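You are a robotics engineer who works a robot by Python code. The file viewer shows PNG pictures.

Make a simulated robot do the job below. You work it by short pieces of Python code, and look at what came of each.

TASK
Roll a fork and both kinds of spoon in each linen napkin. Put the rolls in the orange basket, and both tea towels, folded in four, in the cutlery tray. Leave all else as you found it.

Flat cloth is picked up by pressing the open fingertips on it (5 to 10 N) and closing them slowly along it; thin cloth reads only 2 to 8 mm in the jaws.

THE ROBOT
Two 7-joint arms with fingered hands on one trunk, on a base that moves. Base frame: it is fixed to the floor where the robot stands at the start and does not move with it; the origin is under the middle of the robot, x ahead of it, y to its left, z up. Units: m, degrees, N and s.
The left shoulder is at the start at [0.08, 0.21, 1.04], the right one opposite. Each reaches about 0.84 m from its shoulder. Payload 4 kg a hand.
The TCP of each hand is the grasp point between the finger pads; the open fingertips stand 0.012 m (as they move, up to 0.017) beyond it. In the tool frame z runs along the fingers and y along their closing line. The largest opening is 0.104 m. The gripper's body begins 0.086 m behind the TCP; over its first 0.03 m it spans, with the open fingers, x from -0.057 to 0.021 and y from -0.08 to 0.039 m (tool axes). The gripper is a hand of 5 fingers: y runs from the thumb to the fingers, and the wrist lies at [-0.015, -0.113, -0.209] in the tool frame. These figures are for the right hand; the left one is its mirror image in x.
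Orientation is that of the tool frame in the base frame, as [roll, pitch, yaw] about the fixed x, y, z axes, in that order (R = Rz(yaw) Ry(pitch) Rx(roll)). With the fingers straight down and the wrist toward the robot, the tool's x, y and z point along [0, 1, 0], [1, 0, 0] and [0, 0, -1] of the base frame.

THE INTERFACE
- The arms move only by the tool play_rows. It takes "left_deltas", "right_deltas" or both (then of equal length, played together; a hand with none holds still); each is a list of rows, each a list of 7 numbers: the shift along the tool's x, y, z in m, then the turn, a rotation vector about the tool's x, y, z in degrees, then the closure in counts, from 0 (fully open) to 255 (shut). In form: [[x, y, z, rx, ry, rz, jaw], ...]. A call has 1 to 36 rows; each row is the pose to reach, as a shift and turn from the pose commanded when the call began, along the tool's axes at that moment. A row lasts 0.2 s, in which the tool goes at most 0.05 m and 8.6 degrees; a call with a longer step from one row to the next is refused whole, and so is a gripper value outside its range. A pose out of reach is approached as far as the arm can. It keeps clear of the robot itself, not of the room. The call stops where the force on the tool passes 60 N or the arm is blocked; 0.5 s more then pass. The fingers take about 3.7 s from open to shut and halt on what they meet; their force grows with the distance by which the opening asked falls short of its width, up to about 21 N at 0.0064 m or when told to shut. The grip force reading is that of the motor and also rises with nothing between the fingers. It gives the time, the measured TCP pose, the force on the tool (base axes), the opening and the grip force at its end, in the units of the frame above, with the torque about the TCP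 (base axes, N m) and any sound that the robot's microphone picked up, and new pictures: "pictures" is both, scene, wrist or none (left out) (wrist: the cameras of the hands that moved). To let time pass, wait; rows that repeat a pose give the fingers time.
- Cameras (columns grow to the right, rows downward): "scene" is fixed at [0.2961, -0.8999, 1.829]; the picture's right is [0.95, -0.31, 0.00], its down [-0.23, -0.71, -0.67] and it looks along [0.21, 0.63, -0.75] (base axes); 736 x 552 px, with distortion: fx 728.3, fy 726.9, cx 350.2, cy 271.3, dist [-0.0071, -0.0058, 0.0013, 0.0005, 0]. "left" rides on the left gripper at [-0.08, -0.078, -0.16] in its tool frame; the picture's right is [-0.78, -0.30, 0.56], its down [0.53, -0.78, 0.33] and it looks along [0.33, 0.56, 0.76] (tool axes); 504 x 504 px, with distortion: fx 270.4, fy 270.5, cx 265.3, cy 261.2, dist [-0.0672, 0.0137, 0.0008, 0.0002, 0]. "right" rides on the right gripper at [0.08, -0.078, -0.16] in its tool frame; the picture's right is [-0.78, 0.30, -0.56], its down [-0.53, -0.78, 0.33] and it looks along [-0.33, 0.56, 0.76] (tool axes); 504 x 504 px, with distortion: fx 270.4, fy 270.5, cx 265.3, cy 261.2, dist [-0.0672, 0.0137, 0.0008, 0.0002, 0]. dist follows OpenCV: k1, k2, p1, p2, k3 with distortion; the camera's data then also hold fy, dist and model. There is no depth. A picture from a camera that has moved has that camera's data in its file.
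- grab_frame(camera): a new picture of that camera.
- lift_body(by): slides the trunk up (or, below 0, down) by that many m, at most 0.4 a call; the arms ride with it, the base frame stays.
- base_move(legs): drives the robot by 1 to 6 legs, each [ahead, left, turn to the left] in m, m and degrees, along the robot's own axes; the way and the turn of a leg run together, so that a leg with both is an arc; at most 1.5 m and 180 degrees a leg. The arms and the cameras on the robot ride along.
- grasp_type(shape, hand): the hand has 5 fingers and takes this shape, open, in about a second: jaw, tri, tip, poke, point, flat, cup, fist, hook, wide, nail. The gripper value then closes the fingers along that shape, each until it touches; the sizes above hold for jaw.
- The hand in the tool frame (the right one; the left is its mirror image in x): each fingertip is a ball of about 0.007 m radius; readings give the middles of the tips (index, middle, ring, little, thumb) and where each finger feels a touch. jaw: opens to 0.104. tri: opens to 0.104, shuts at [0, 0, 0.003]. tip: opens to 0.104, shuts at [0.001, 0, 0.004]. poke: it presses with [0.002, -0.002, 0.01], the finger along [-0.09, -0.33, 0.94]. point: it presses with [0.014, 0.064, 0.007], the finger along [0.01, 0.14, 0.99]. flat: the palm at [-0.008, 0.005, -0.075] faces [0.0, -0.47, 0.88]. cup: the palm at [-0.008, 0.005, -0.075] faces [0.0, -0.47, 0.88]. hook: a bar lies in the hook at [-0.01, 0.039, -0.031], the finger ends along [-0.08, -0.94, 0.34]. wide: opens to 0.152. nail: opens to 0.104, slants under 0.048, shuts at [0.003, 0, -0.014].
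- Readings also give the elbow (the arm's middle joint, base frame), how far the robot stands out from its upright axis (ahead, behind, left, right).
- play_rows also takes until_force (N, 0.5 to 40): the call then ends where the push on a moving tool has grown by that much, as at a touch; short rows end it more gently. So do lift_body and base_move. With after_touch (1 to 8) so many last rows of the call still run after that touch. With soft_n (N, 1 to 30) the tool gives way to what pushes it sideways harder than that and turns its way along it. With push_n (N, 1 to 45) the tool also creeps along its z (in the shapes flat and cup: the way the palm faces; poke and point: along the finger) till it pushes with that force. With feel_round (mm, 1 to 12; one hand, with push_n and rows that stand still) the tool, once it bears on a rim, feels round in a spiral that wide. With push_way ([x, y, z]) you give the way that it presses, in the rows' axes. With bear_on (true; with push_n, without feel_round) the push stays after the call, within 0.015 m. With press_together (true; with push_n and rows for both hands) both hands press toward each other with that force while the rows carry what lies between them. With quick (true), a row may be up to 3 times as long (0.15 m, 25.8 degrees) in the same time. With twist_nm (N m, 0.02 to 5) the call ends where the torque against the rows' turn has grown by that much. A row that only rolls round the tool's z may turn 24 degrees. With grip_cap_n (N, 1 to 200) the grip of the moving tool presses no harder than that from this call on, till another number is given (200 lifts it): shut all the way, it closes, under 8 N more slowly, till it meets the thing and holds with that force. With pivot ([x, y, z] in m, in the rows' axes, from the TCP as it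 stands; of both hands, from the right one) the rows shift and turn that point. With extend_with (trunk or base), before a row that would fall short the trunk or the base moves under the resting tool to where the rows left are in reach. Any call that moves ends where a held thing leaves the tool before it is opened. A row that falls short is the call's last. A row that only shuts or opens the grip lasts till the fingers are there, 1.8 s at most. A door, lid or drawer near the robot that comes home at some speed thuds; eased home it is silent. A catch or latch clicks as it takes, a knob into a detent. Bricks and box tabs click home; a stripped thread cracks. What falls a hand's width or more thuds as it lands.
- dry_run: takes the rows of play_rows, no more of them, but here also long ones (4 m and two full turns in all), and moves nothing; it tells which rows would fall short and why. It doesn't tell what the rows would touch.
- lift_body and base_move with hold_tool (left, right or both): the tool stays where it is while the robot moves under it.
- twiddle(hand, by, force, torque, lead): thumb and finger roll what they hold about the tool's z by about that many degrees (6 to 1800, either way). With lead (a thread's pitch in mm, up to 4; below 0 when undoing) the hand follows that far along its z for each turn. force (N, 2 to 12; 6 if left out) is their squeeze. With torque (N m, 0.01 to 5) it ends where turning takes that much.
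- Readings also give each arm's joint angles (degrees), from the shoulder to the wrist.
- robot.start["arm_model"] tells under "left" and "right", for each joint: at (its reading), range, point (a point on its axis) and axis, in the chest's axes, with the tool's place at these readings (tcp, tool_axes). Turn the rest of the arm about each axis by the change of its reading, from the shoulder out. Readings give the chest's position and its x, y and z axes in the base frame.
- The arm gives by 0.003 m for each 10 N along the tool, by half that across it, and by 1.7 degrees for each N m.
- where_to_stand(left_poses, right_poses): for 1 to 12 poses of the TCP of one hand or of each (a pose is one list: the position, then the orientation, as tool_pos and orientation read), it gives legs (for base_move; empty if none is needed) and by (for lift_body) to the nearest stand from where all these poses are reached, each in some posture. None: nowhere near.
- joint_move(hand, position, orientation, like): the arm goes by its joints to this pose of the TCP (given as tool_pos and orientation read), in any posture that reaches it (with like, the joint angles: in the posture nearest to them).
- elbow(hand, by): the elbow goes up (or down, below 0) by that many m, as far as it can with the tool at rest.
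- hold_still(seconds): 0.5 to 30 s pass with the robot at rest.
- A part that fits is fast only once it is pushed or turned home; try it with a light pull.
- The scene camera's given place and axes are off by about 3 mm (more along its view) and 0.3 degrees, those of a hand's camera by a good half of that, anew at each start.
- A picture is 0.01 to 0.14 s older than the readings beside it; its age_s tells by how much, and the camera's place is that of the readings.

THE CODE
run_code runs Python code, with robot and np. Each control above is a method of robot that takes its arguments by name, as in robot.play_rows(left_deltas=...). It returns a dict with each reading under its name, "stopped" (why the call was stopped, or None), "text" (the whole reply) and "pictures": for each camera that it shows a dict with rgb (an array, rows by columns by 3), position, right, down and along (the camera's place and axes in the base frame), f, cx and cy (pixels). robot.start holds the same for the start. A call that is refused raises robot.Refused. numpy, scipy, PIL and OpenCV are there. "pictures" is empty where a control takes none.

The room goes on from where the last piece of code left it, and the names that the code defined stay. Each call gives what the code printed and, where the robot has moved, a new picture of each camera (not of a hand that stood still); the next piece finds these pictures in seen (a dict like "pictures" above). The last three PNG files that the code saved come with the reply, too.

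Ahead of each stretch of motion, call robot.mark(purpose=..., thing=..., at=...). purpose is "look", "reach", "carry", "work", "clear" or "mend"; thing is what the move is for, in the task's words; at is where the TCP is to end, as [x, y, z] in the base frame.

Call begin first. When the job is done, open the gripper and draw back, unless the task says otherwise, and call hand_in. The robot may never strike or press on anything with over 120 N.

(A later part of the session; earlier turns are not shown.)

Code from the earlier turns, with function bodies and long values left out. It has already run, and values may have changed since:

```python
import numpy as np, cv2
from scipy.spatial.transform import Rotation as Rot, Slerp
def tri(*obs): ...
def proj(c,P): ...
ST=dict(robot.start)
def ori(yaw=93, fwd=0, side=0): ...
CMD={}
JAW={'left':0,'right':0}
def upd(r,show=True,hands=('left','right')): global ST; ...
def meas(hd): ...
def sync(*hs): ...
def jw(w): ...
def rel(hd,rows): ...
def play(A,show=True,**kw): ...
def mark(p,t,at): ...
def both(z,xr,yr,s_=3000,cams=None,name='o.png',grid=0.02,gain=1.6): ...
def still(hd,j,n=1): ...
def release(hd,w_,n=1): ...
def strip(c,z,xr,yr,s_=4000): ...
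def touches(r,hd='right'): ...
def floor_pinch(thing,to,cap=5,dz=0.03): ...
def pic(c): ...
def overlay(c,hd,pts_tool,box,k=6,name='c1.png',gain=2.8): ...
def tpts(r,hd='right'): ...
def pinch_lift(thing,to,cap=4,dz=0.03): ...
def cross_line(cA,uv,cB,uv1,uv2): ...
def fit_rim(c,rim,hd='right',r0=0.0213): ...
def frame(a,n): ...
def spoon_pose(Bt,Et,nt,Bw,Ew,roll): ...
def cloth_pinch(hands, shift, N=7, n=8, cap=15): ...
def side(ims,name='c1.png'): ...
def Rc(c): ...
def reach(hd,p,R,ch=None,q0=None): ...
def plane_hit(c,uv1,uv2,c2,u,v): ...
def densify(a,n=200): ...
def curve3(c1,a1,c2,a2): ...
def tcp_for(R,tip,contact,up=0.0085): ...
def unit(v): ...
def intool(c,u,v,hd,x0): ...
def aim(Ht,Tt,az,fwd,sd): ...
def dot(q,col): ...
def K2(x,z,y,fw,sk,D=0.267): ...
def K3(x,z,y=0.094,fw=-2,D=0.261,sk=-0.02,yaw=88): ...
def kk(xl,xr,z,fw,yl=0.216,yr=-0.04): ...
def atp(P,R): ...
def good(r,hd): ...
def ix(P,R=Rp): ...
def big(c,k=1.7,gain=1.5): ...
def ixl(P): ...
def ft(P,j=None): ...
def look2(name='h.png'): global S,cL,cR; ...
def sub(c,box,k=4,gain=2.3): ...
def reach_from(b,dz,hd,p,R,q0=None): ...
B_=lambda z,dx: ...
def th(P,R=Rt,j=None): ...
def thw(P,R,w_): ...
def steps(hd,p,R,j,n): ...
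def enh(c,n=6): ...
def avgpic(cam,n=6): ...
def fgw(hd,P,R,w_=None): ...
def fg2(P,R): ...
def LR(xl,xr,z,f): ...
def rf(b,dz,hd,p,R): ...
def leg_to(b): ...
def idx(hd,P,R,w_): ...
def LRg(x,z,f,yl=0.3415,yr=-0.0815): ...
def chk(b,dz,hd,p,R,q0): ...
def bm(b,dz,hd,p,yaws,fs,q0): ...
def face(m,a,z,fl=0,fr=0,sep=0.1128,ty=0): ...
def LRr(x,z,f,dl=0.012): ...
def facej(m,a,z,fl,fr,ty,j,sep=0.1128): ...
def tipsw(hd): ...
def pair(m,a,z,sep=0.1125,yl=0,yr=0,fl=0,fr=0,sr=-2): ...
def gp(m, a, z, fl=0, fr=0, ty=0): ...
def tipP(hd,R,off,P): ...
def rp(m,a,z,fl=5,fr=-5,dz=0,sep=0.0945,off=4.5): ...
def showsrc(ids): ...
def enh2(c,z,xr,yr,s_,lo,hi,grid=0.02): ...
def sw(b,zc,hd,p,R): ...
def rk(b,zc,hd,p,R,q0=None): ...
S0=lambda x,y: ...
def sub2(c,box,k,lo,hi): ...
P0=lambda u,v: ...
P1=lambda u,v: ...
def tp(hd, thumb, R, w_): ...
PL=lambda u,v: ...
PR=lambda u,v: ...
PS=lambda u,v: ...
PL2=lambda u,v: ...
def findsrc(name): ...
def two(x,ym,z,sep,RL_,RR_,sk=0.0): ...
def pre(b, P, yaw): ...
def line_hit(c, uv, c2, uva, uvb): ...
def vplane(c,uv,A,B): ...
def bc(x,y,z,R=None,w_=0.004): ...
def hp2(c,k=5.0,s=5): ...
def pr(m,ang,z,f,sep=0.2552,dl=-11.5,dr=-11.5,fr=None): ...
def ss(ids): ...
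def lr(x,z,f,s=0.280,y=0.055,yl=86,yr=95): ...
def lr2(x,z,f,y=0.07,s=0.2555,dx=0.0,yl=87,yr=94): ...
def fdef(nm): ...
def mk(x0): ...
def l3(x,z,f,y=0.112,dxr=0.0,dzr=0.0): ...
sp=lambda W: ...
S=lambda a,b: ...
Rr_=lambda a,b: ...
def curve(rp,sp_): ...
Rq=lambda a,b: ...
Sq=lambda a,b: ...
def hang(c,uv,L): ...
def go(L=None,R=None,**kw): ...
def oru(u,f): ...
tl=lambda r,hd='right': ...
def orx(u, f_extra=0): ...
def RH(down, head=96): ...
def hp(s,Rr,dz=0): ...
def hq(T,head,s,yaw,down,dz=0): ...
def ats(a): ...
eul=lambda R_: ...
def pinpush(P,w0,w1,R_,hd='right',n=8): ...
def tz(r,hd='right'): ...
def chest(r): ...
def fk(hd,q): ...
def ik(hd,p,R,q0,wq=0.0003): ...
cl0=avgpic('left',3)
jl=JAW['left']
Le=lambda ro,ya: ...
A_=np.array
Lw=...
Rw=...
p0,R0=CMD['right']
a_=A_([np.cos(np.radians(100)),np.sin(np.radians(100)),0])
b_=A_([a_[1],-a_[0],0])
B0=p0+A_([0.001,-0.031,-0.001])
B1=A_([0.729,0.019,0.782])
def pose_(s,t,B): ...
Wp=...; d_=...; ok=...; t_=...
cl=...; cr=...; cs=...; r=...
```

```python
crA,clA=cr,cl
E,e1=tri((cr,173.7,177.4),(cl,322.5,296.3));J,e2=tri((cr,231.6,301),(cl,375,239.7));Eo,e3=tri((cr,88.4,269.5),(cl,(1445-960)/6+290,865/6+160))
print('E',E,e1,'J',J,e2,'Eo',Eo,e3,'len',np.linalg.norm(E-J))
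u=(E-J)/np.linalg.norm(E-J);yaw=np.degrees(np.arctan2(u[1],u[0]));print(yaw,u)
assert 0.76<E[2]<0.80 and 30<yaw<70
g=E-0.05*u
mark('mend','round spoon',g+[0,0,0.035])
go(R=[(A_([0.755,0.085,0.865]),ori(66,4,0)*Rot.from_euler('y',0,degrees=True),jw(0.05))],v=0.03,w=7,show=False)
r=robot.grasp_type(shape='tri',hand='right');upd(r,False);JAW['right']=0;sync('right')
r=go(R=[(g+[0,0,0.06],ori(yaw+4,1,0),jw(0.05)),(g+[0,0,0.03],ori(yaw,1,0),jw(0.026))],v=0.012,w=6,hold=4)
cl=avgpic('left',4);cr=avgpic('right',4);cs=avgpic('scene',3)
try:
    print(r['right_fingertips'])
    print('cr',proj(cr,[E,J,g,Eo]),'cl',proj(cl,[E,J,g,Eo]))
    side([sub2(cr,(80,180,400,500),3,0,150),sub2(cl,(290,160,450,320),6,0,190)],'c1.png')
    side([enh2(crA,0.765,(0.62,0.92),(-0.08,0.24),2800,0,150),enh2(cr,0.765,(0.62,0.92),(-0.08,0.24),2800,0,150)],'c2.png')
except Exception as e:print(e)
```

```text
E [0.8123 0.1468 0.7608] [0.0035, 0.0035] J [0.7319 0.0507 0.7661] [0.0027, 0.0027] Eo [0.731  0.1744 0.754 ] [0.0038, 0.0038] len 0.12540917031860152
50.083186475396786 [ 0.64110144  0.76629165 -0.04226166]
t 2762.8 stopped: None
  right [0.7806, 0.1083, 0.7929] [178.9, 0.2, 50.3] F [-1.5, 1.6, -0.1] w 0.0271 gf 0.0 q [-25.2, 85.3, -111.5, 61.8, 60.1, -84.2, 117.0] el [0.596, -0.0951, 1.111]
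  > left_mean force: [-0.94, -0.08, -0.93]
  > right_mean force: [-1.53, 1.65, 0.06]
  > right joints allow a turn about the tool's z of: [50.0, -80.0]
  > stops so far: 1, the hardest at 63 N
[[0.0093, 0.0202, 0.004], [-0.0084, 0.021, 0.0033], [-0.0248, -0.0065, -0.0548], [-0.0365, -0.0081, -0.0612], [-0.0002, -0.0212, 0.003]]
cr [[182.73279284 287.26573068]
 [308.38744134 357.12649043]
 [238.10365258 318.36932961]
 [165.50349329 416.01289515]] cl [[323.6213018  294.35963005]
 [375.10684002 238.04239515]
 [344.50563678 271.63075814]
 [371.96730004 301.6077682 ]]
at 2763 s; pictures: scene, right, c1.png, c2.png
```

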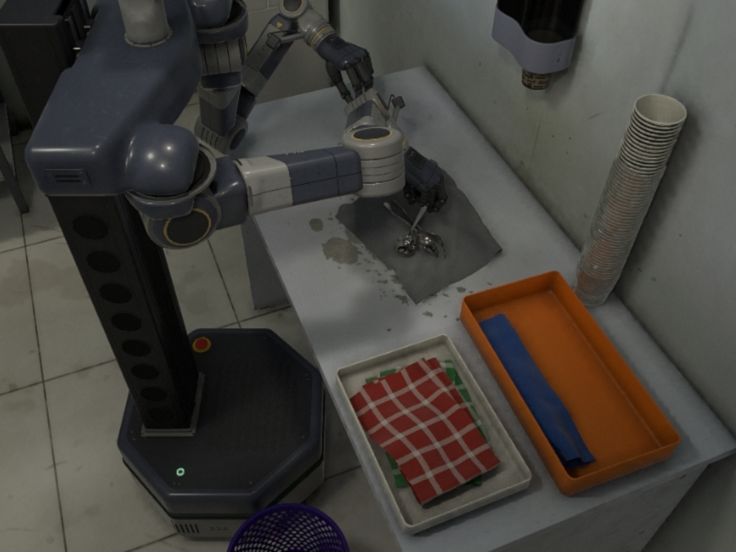

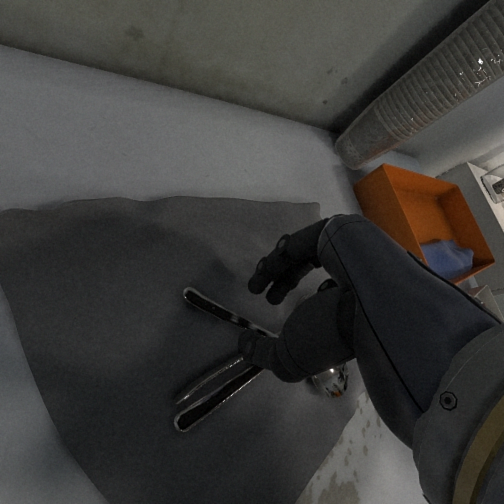

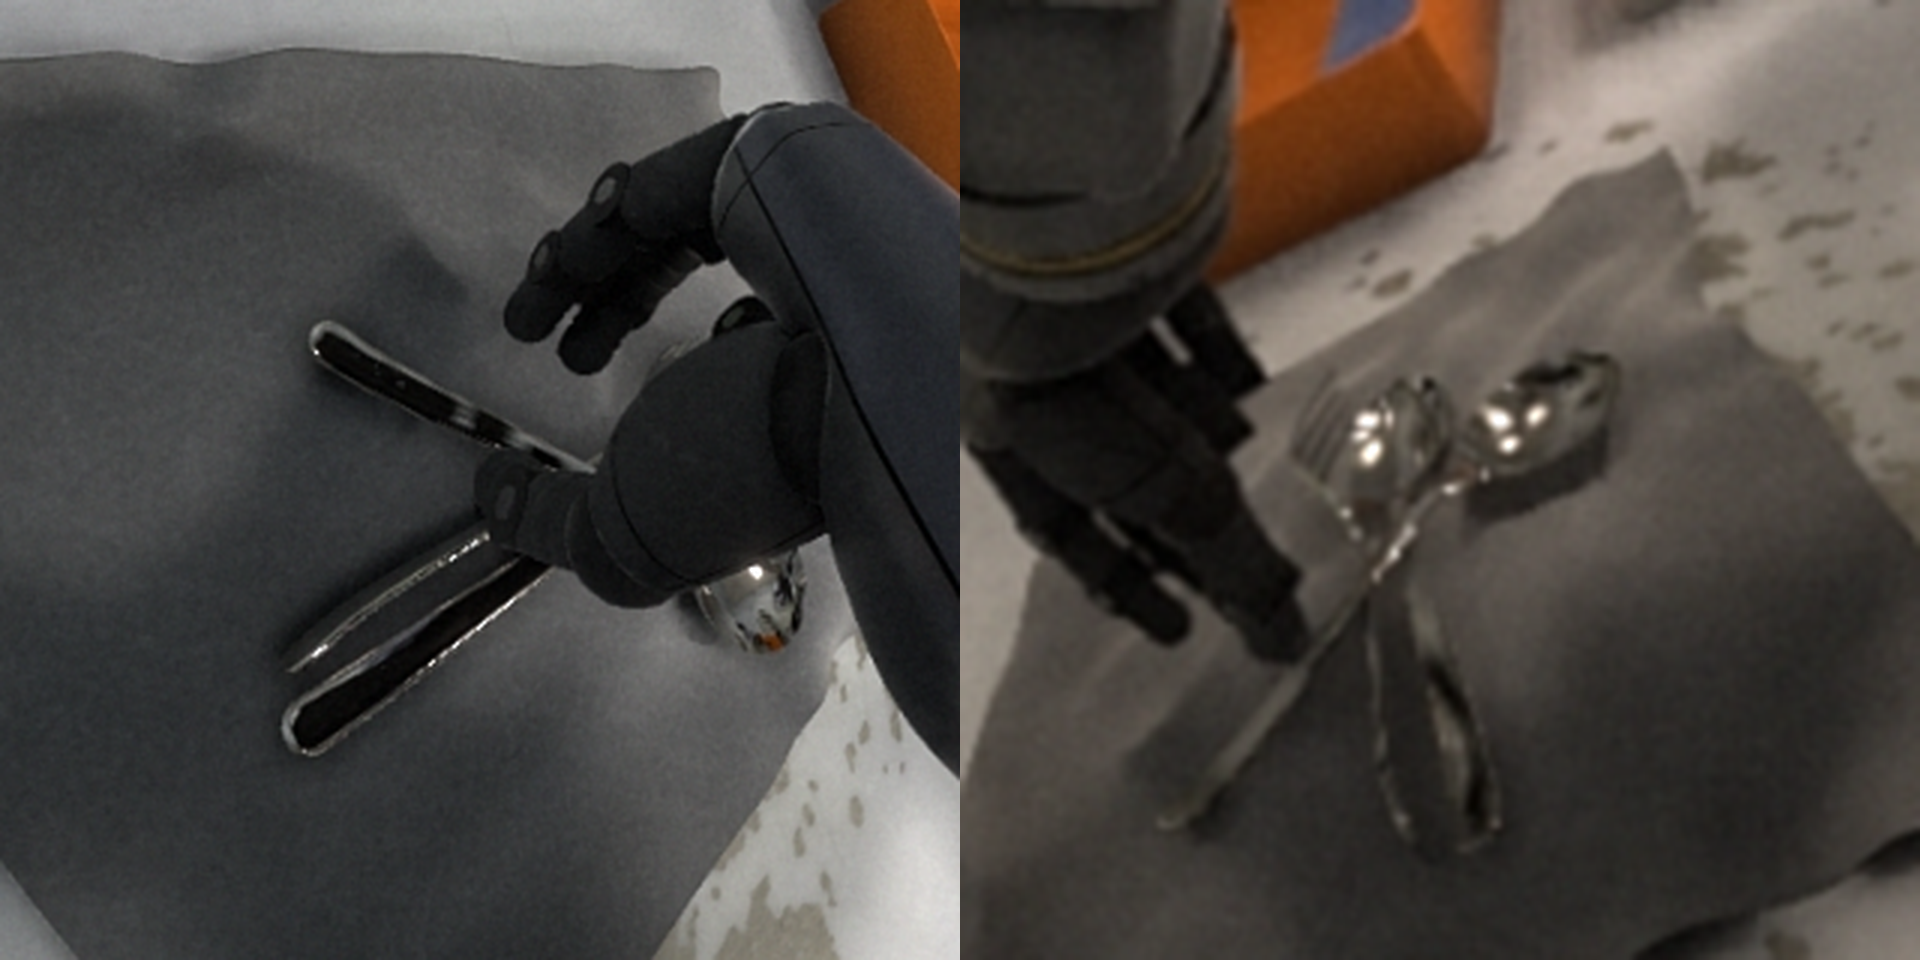

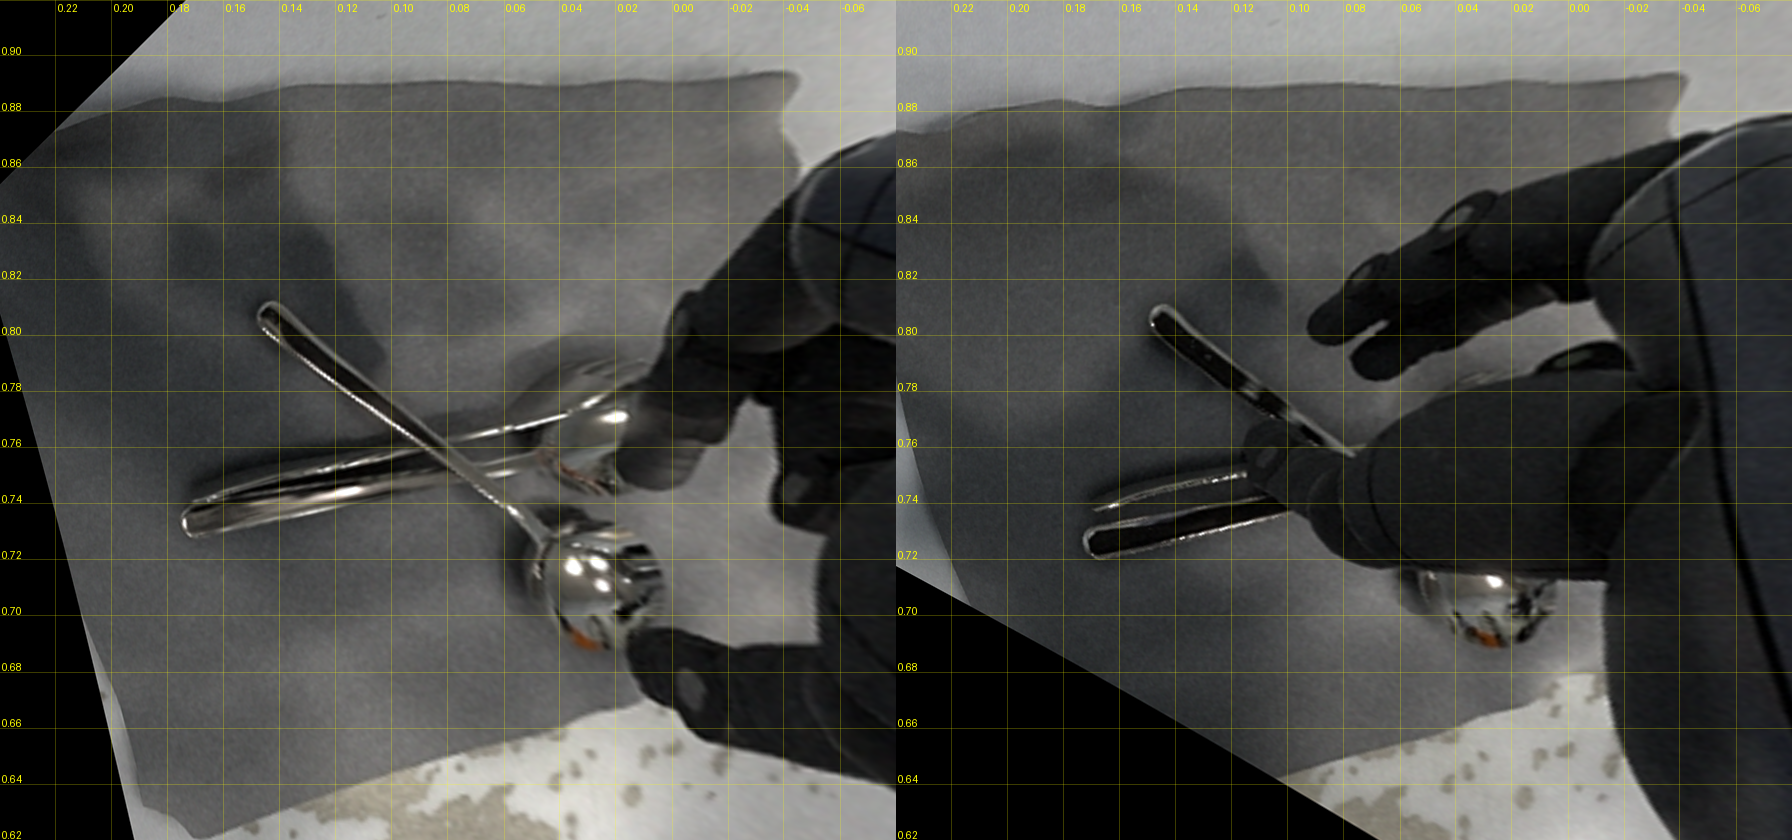

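```python
def Gp(C,th,z,pit): return (A_([C[0]+0.112*np.cos(np.radians(th)),C[1]+0.112*np.sin(np.radians(th)),z]),ori(th,0.5,-pit),255)
g=A_([0.7823,0.1145,0.7718]);Rg=ori(50.6,0.5,0)
mark('mend','round spoon',g)
go(R=[(g+[0,0,0.008],Rg,jw(0.018)),(g,Rg,jw(0.016))],v=0.008,show=False)
r=play(still('right',255,1),grip_cap_n=4.5)
w0=r['right_grip_width'];print(r['right_fingertips'])
if 0.004<w0<0.014:
    Wp=[Gp((0.728,0.050),56,0.782,5),Gp((0.745,0.060),76,0.787,9),Gp((0.751,0.048),96,0.786,9),Gp((0.757,0.024),101,0.7815,3)]
    mark('mend','round spoon',Wp[-1][0])
    r=go(R=Wp,v=0.014,w=6)
    print(r['right_fingertips'])
    if r['right_grip_width']>0.004:
        p1,R1=CMD['right']
        mark('clear','round spoon',p1+[0,0,0.05])
        go(R=[(p1,R1,jw(0.02)),(p1+[0,0,0.002],R1,jw(0.024))],n=3,show=False)
        r=go(R=[(p1+[0.01,-0.03,0.06],ori(95,0,0),jw(0.03))],v=0.02,hold=1)
cl=avgpic('left',4);cr=avgpic('right',4);cs=avgpic('scene',3)
try:
    side([sub2(cs,(330,150,510,300),5,0,190),sub2(cl,(290,160,450,320),6,0,190)],'c1.png')
    side([big(cr,1.8,1.7),enh2(cr,0.765,(0.60,0.92),(-0.10,0.26),2800,0,150)],'c2.png')
except Exception as e:print(e)
```

```text
t 2765.5 stopped: None
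  right [0.7832, 0.1146, 0.7719] [179.2, -0.1, 50.3] F [-1.7, 1.0, -0.9] w 0.0 gf 4.5 q [-26.9, 82.4, -111.7, 58.3, 58.6, -82.1, 117.1] el [0.594, -0.087, 1.097]
  > left_mean force: [-0.93, -0.07, -0.92]
  > right_mean force: [-1.63, 1.09, -1.01]
  > right joints allow a turn about the tool's z of: [50.0, -80.0]
  > stops so far: 1, the hardest at 63 N
[[0.0085, 0.0037, 0.0044], [-0.0082, 0.0037, 0.0038], [-0.0253, -0.0073, -0.0583], [-0.036, -0.0081, -0.063], [0.0004, -0.0058, 0.0028]]
at 2765 s; pictures: scene, right, c1.png, c2.png
```

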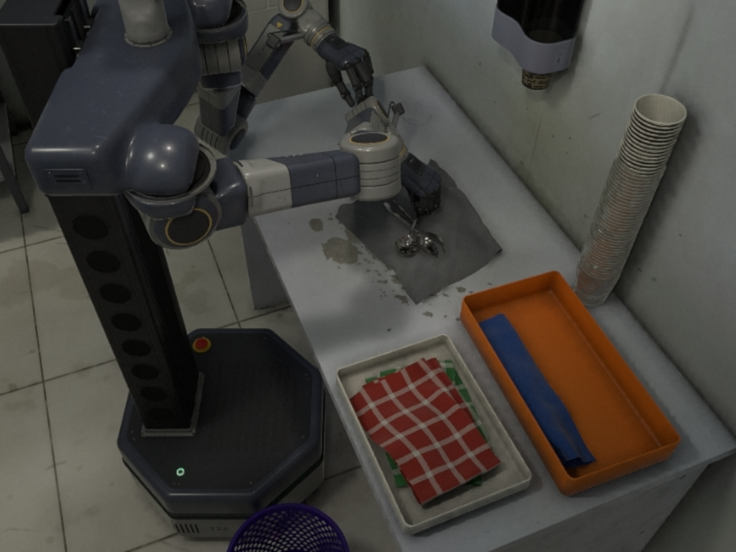

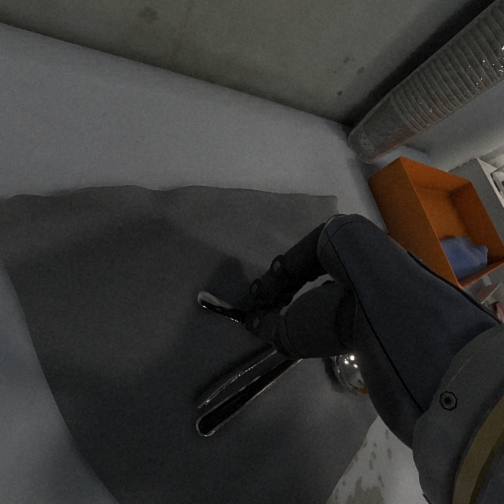

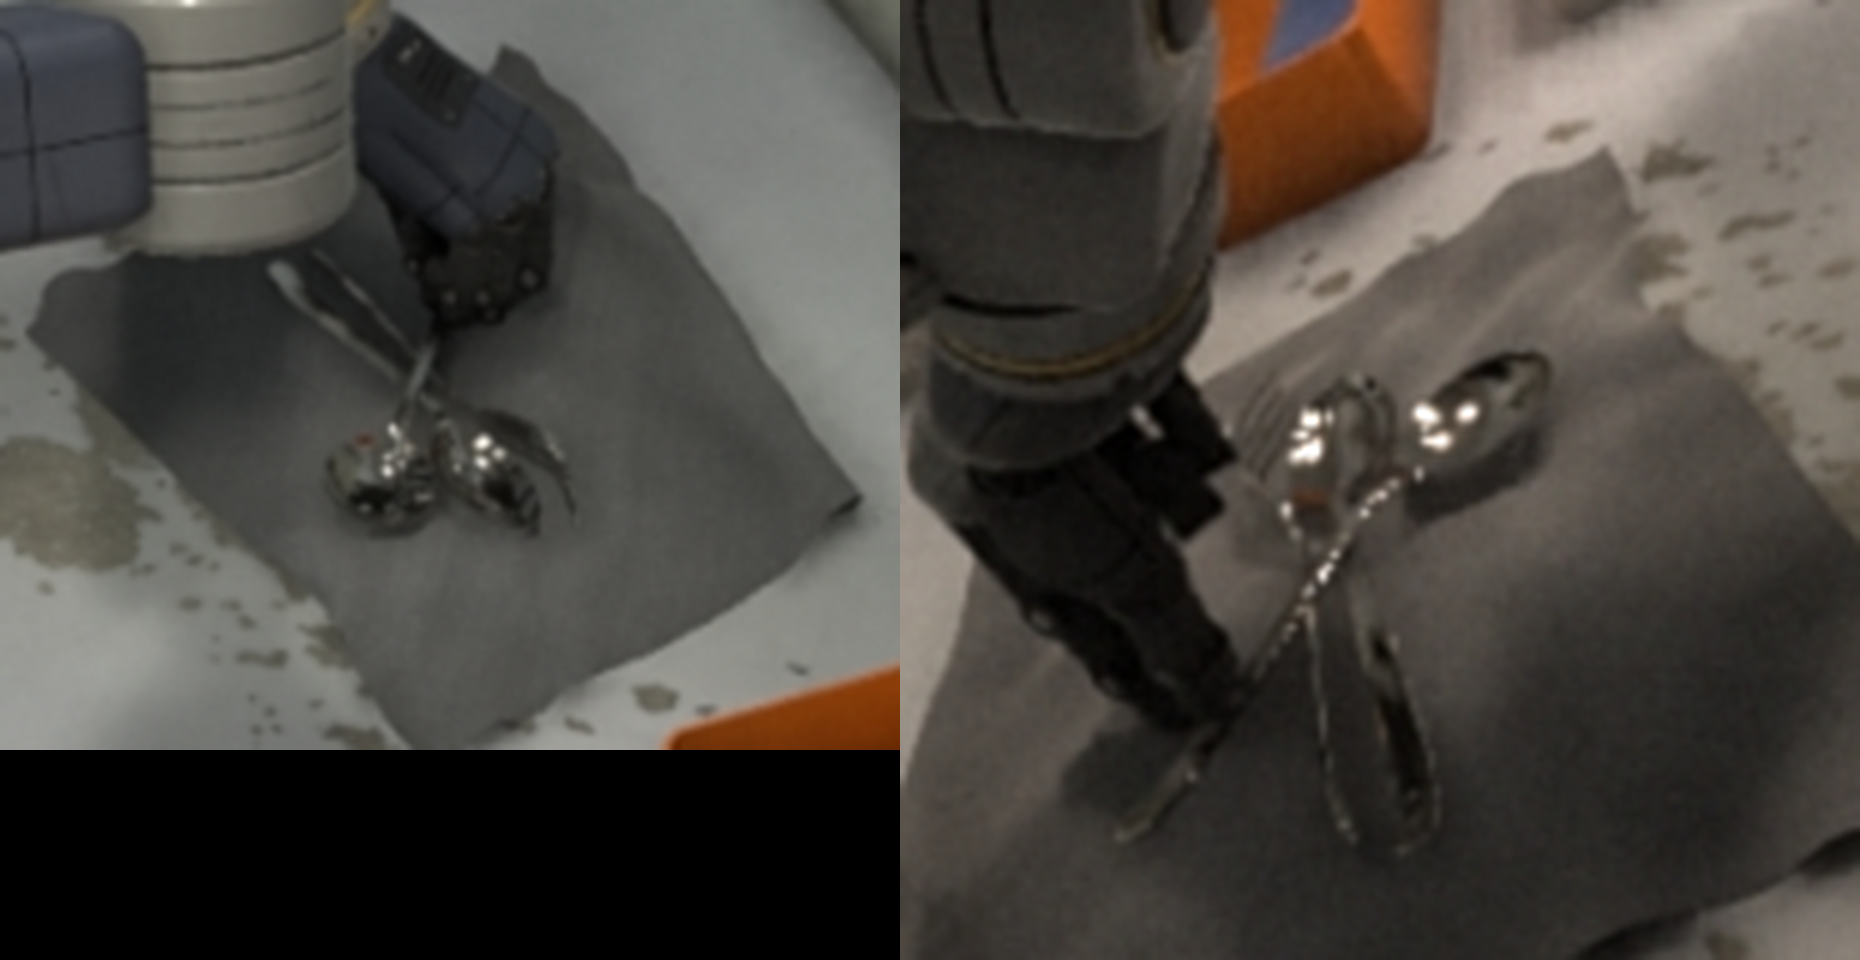

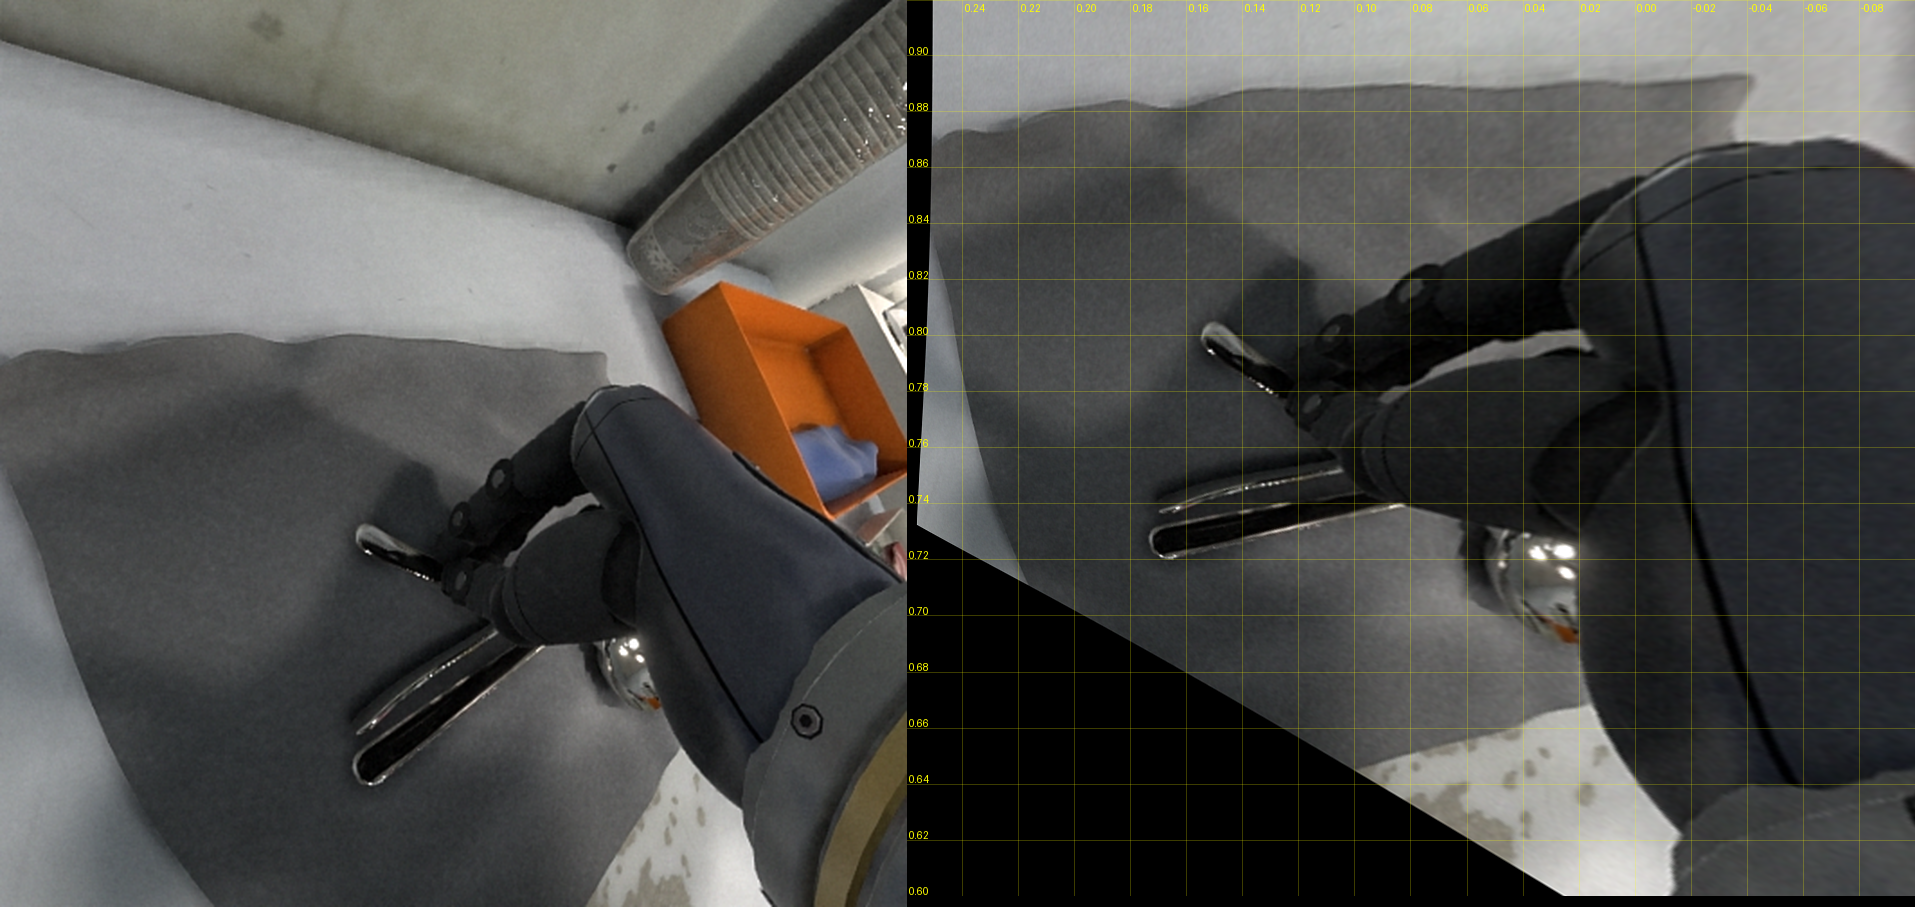

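```python
g=A_([0.7800,0.1165,0.7670]);Rg=ori(52.5,0.5,0)
mark('mend','round spoon',g)
p1,R1=CMD['right']
go(R=[(p1+[0,0,0.002],R1,jw(0.022))],n=4,show=False)
go(R=[(g+[0,0,0.004],Rg,jw(0.022)),(g,Rg,jw(0.018))],v=0.004,show=False)
r=play(still('right',255,1),grip_cap_n=4.5)
w0=r['right_grip_width'];print(r['right_fingertips'])
if 0.004<w0<0.014:
    Wp=[Gp((0.728,0.050),57,0.780,6),Gp((0.745,0.060),76,0.786,9),Gp((0.751,0.048),96,0.785,9),Gp((0.757,0.024),101,0.7805,3)]
    mark('mend','round spoon',Wp[-1][0])
    r=go(R=Wp,v=0.014,w=6)
    print(r['right_fingertips'])
    if r['right_grip_width']>0.004:
        p1,R1=CMD['right']
        mark('clear','round spoon',p1+[0,0,0.05])
        go(R=[(p1,R1,jw(0.02)),(p1+[0,0,0.002],R1,jw(0.024))],n=3,show=False)
        r=go(R=[(p1+[0.01,-0.03,0.06],ori(95,0,0),jw(0.03))],v=0.02,hold=1)
else:
    r=go(R=[(g+[0,0,0.008],Rg,255)],v=0.004);print(r['right_fingertips'])
cl=avgpic('left',4);cr=avgpic('right',4);cs=avgpic('scene',3)
try:
    side([sub2(cs,(330,150,510,300),5,0,190),sub2(cl,(290,160,450,320),6,0,190)],'c1.png')
    side([big(cr,1.8,1.7),enh2(cr,0.765,(0.60,0.92),(-0.10,0.26),2800,0,150)],'c2.png')
except Exception as e:print(e)
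```

```text
t 2770.7 stopped: None
  right [0.7805, 0.1163, 0.7679] [179.2, 0.0, 52.3] F [-1.1, 1.6, 0.3] w 0.0 gf 2.7 q [-26.5, 82.0, -111.9, 59.4, 57.6, -81.2, 116.4] el [0.594, -0.089, 1.095]
  > left_mean force: [-0.96, -0.04, -0.92]
  > right_mean force: [-1.24, 1.5, -0.32]
  > right_touch: [-, [-0.0105, 0.0051, 0.008], -, -, -]
  > right joints allow a turn about the tool's z of: [50.0, -80.0]
  > stops so far: 1, the hardest at 63 N
[[0.0075, 0.0025, 0.0042], [-0.0088, 0.0085, 0.0026], [-0.0259, -0.0072, -0.0587], [-0.0351, -0.0079, -0.0656], [0.0003, -0.0075, 0.0024]]
t 2772.2 stopped: None
  right [0.7802, 0.1171, 0.7754] [179.2, 0.0, 52.3] F [-1.5, 0.9, -2.2] w 0.0 gf 3.5 q [-26.2, 82.8, -111.3, 60.1, 57.9, -82.0, 116.1] el [0.594, -0.09, 1.098]
  > right joints allow a turn about the tool's z of: [50.0, -80.0]
  > stops so far: 1, the hardest at 63 N
[[0.0074, -0.0002, 0.0023], [-0.0089, 0.0046, 0.003], [-0.0251, -0.0054, -0.0623], [-0.0367, -0.0068, -0.0673], [-0.0007, -0.0066, 0.0035]]
at 2772 s; pictures: scene, right, c1.png, c2.png
```

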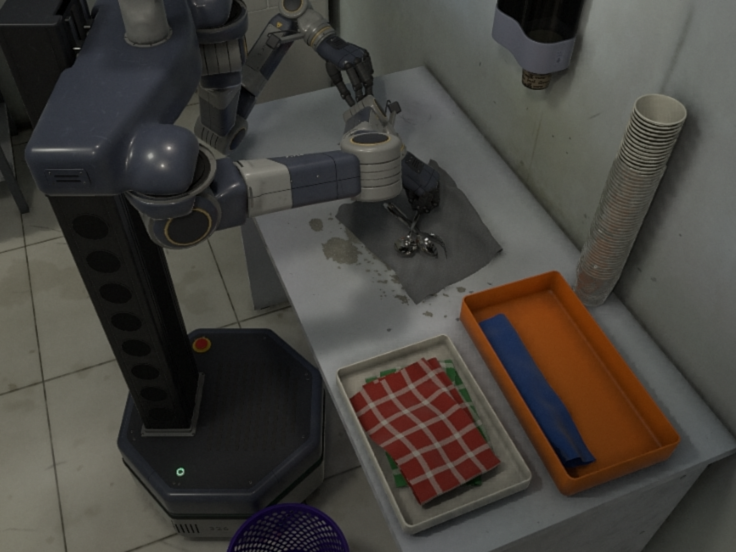

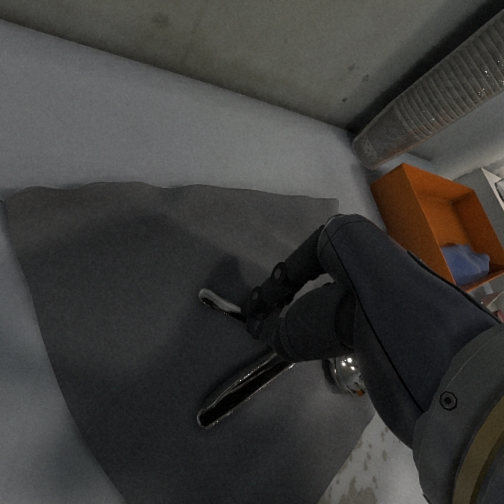

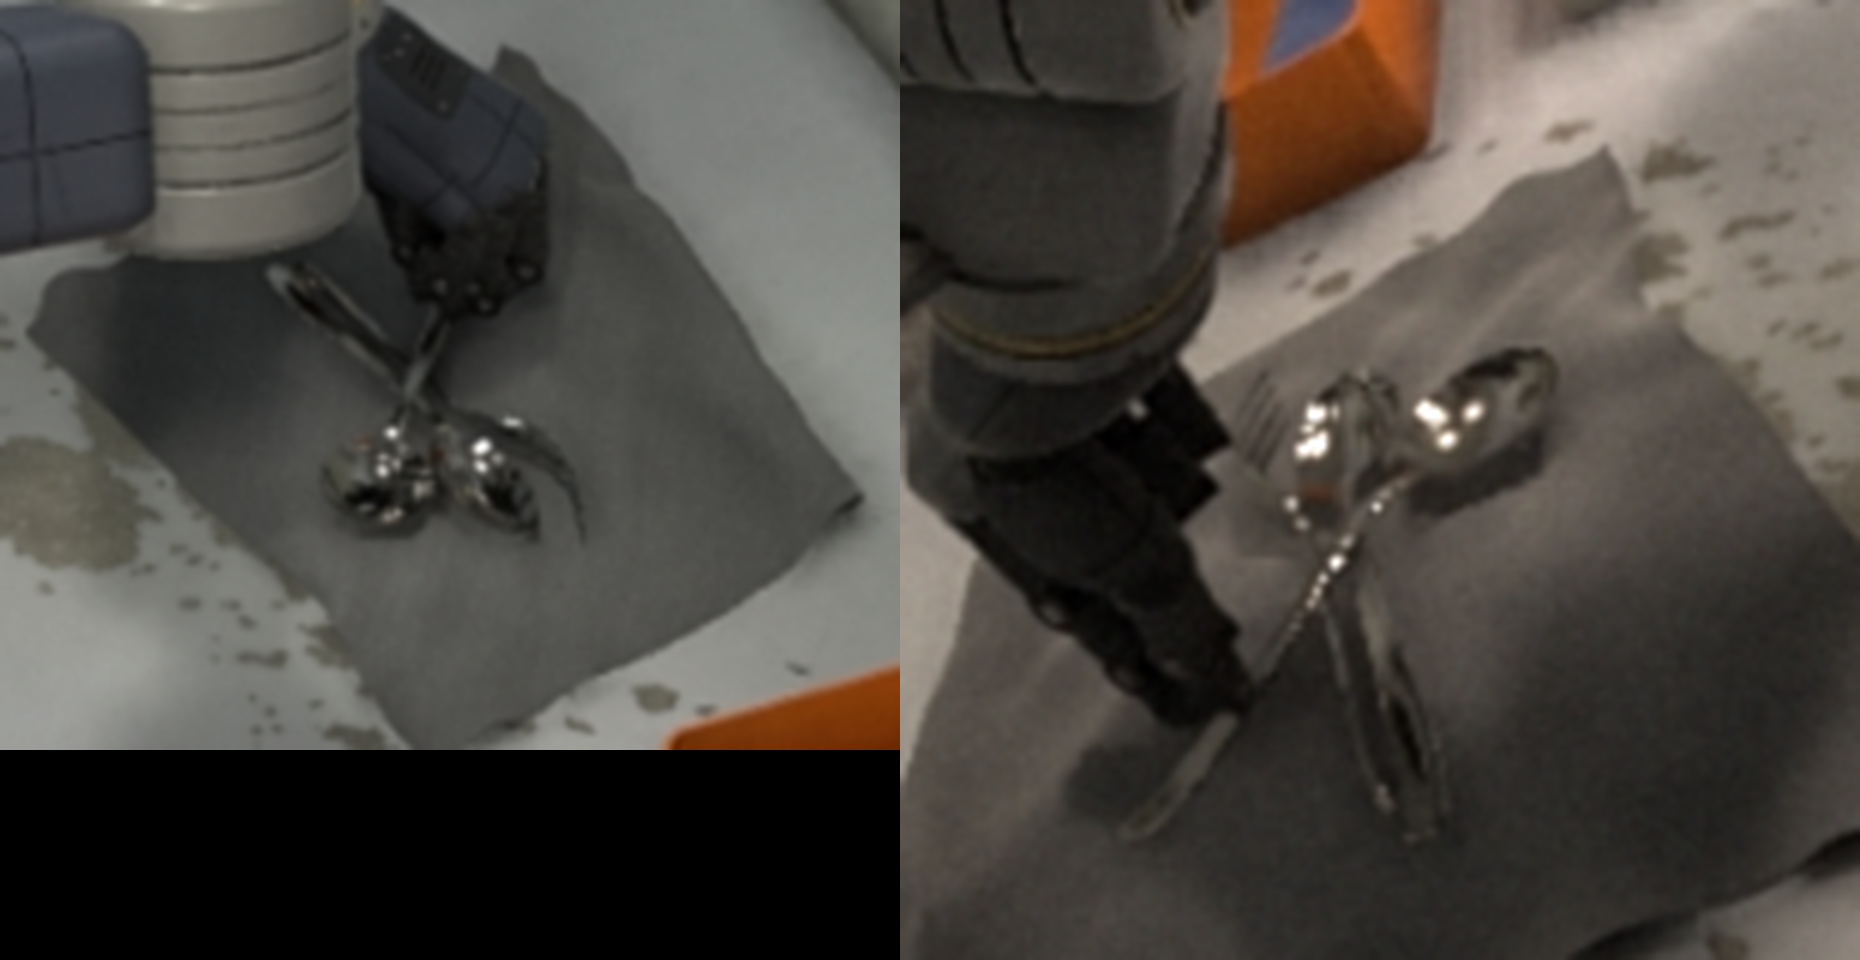

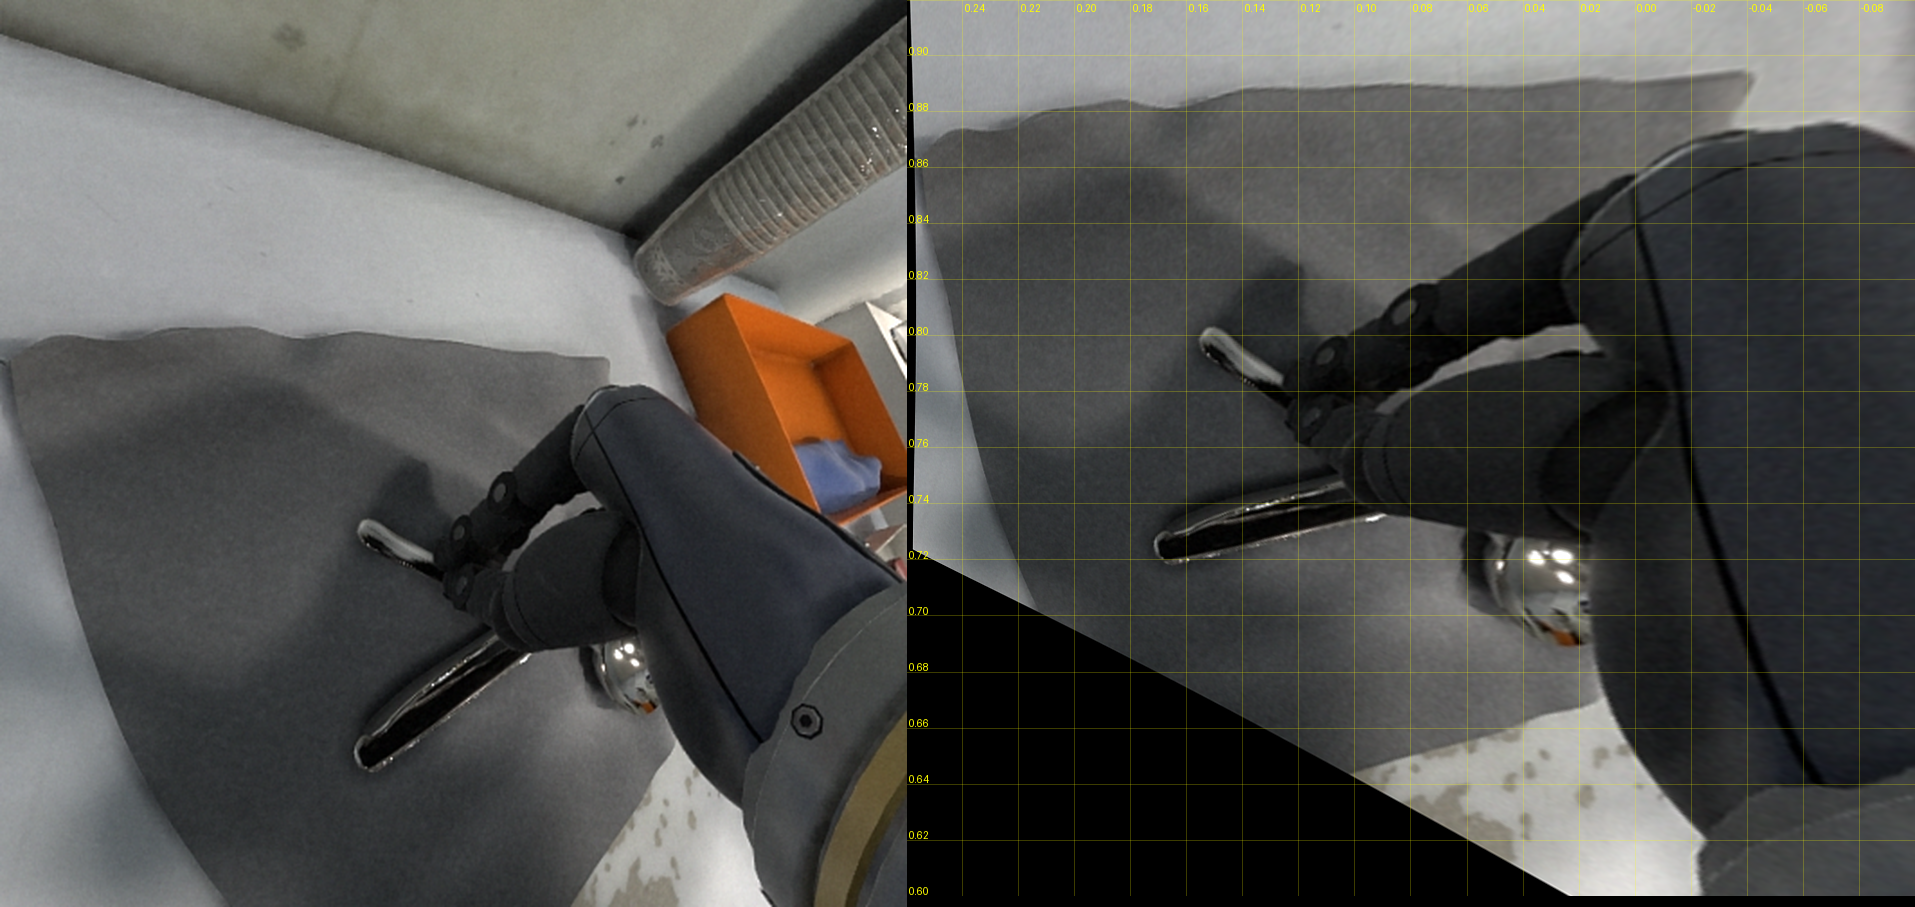

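```python
def Gp(C,th,z,pit): return (A_([C[0]+0.104*np.cos(np.radians(th)),C[1]+0.104*np.sin(np.radians(th)),z]),ori(th,0.5,-pit),255)
g=A_([0.7745,0.1115,0.7632]);Rg=ori(53.8,0.5,0)
mark('mend','round spoon',g)
p1,R1=CMD['right']
go(R=[(g+[0,0,0.012],Rg,jw(0.022))],n=4,show=False)
r=go(R=[(g+[0,0,0.004],Rg,jw(0.020)),(g,Rg,jw(0.017))],v=0.004,hold=1);print(r['right_fingertips'])
r=play(still('right',255,1),grip_cap_n=4.5)
w0=r['right_grip_width'];print(r['right_fingertips'])
Wp=[Gp((0.727,0.049),57,0.778,5),Gp((0.743,0.060),76,0.786,9),Gp((0.749,0.048),96,0.785,9),Gp((0.754,0.024),100,0.7805,3)]
mark('mend','round spoon',Wp[-1][0])
r=go(R=Wp,v=0.014,w=6)
print(r['right_fingertips'])
if r['right_grip_width']>0.004:
    p1,R1=CMD['right']
    mark('clear','round spoon',p1+[0,0,0.05])
    go(R=[(p1,R1,jw(0.02)),(p1+[0,0,0.002],R1,jw(0.024))],n=3,show=False)
    r=go(R=[(p1+[0.01,-0.03,0.06],ori(95,0,0),jw(0.03))],v=0.02,hold=1)
cl=avgpic('left',4);cr=avgpic('right',4);cs=avgpic('scene',3)
try:
    side([sub2(cs,(330,150,510,300),5,0,190),sub2(cl,(290,160,450,320),6,0,190)],'c1.png')
    side([big(cr,1.8,1.7),enh2(cr,0.765,(0.60,0.92),(-0.10,0.26),2800,0,150)],'c2.png')
except Exception as e:print(e)
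```

```text
t 2775.1 stopped: None
  right [0.7748, 0.1116, 0.7629] [179.4, 0.2, 53.7] F [-2.0, 1.4, -2.1] w 0.0176 gf 0.1 q [-25.2, 82.1, -113.1, 61.8, 57.3, -80.4, 116.9] el [0.594, -0.095, 1.095]
  > right joints allow a turn about the tool's z of: [50.0, -80.0]
  > stops so far: 1, the hardest at 63 N
[[0.0086, 0.0159, 0.0051], [-0.0094, 0.016, 0.0038], [-0.0259, -0.007, -0.0559], [-0.0358, -0.008, -0.0621], [-0.0003, -0.0177, 0.0032]]
t 2776.4 stopped: None
  right [0.7747, 0.1115, 0.7633] [179.4, 0.2, 53.7] F [-2.2, 1.7, -1.0] w 0.0004 gf 4.9 q [-25.2, 82.2, -113.1, 61.9, 57.4, -80.4, 116.9] el [0.594, -0.095, 1.096]
  > left_mean force: [-1.7, -0.41, -0.72]
  > right_mean force: [-1.94, 1.5, -1.42]
  > right_touch: [[0.0096, 0.0026, 0.0066], [-0.0085, 0.0024, 0.0052], -, -, [0.0003, -0.0069, 0.005]]
  > right joints allow a turn about the tool's z of: [50.0, -80.0]
  > stops so far: 1, the hardest at 63 N
[[0.0096, 0.0066, 0.005], [-0.0078, 0.0077, 0.0058], [-0.0253, -0.0066, -0.0599], [-0.0359, -0.0078, -0.0658], [-0.0004, -0.013, 0.0039]]
t 2779.5 stopped: None
  right [0.7361, 0.1269, 0.7804] [179.4, 3.4, 100.0] F [-1.6, 1.5, -1.1] w 0.0 gf 3.3 q [-12.6, 89.2, -118.2, 85.5, 47.7, -58.6, 91.2] el [0.593, -0.16, 1.132]
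  > right joints allow a turn about the tool's z of: [110.0, -40.0]
  > stops so far: 1, the hardest at 63 N
[[0.0073, 0.0035, 0.0041], [-0.0088, 0.0036, 0.0034], [-0.0245, -0.0063, -0.0617], [-0.0359, -0.0067, -0.0674], [-0.0006, -0.0062, 0.002]]
at 2780 s; pictures: scene, right, c1.png, c2.png
```

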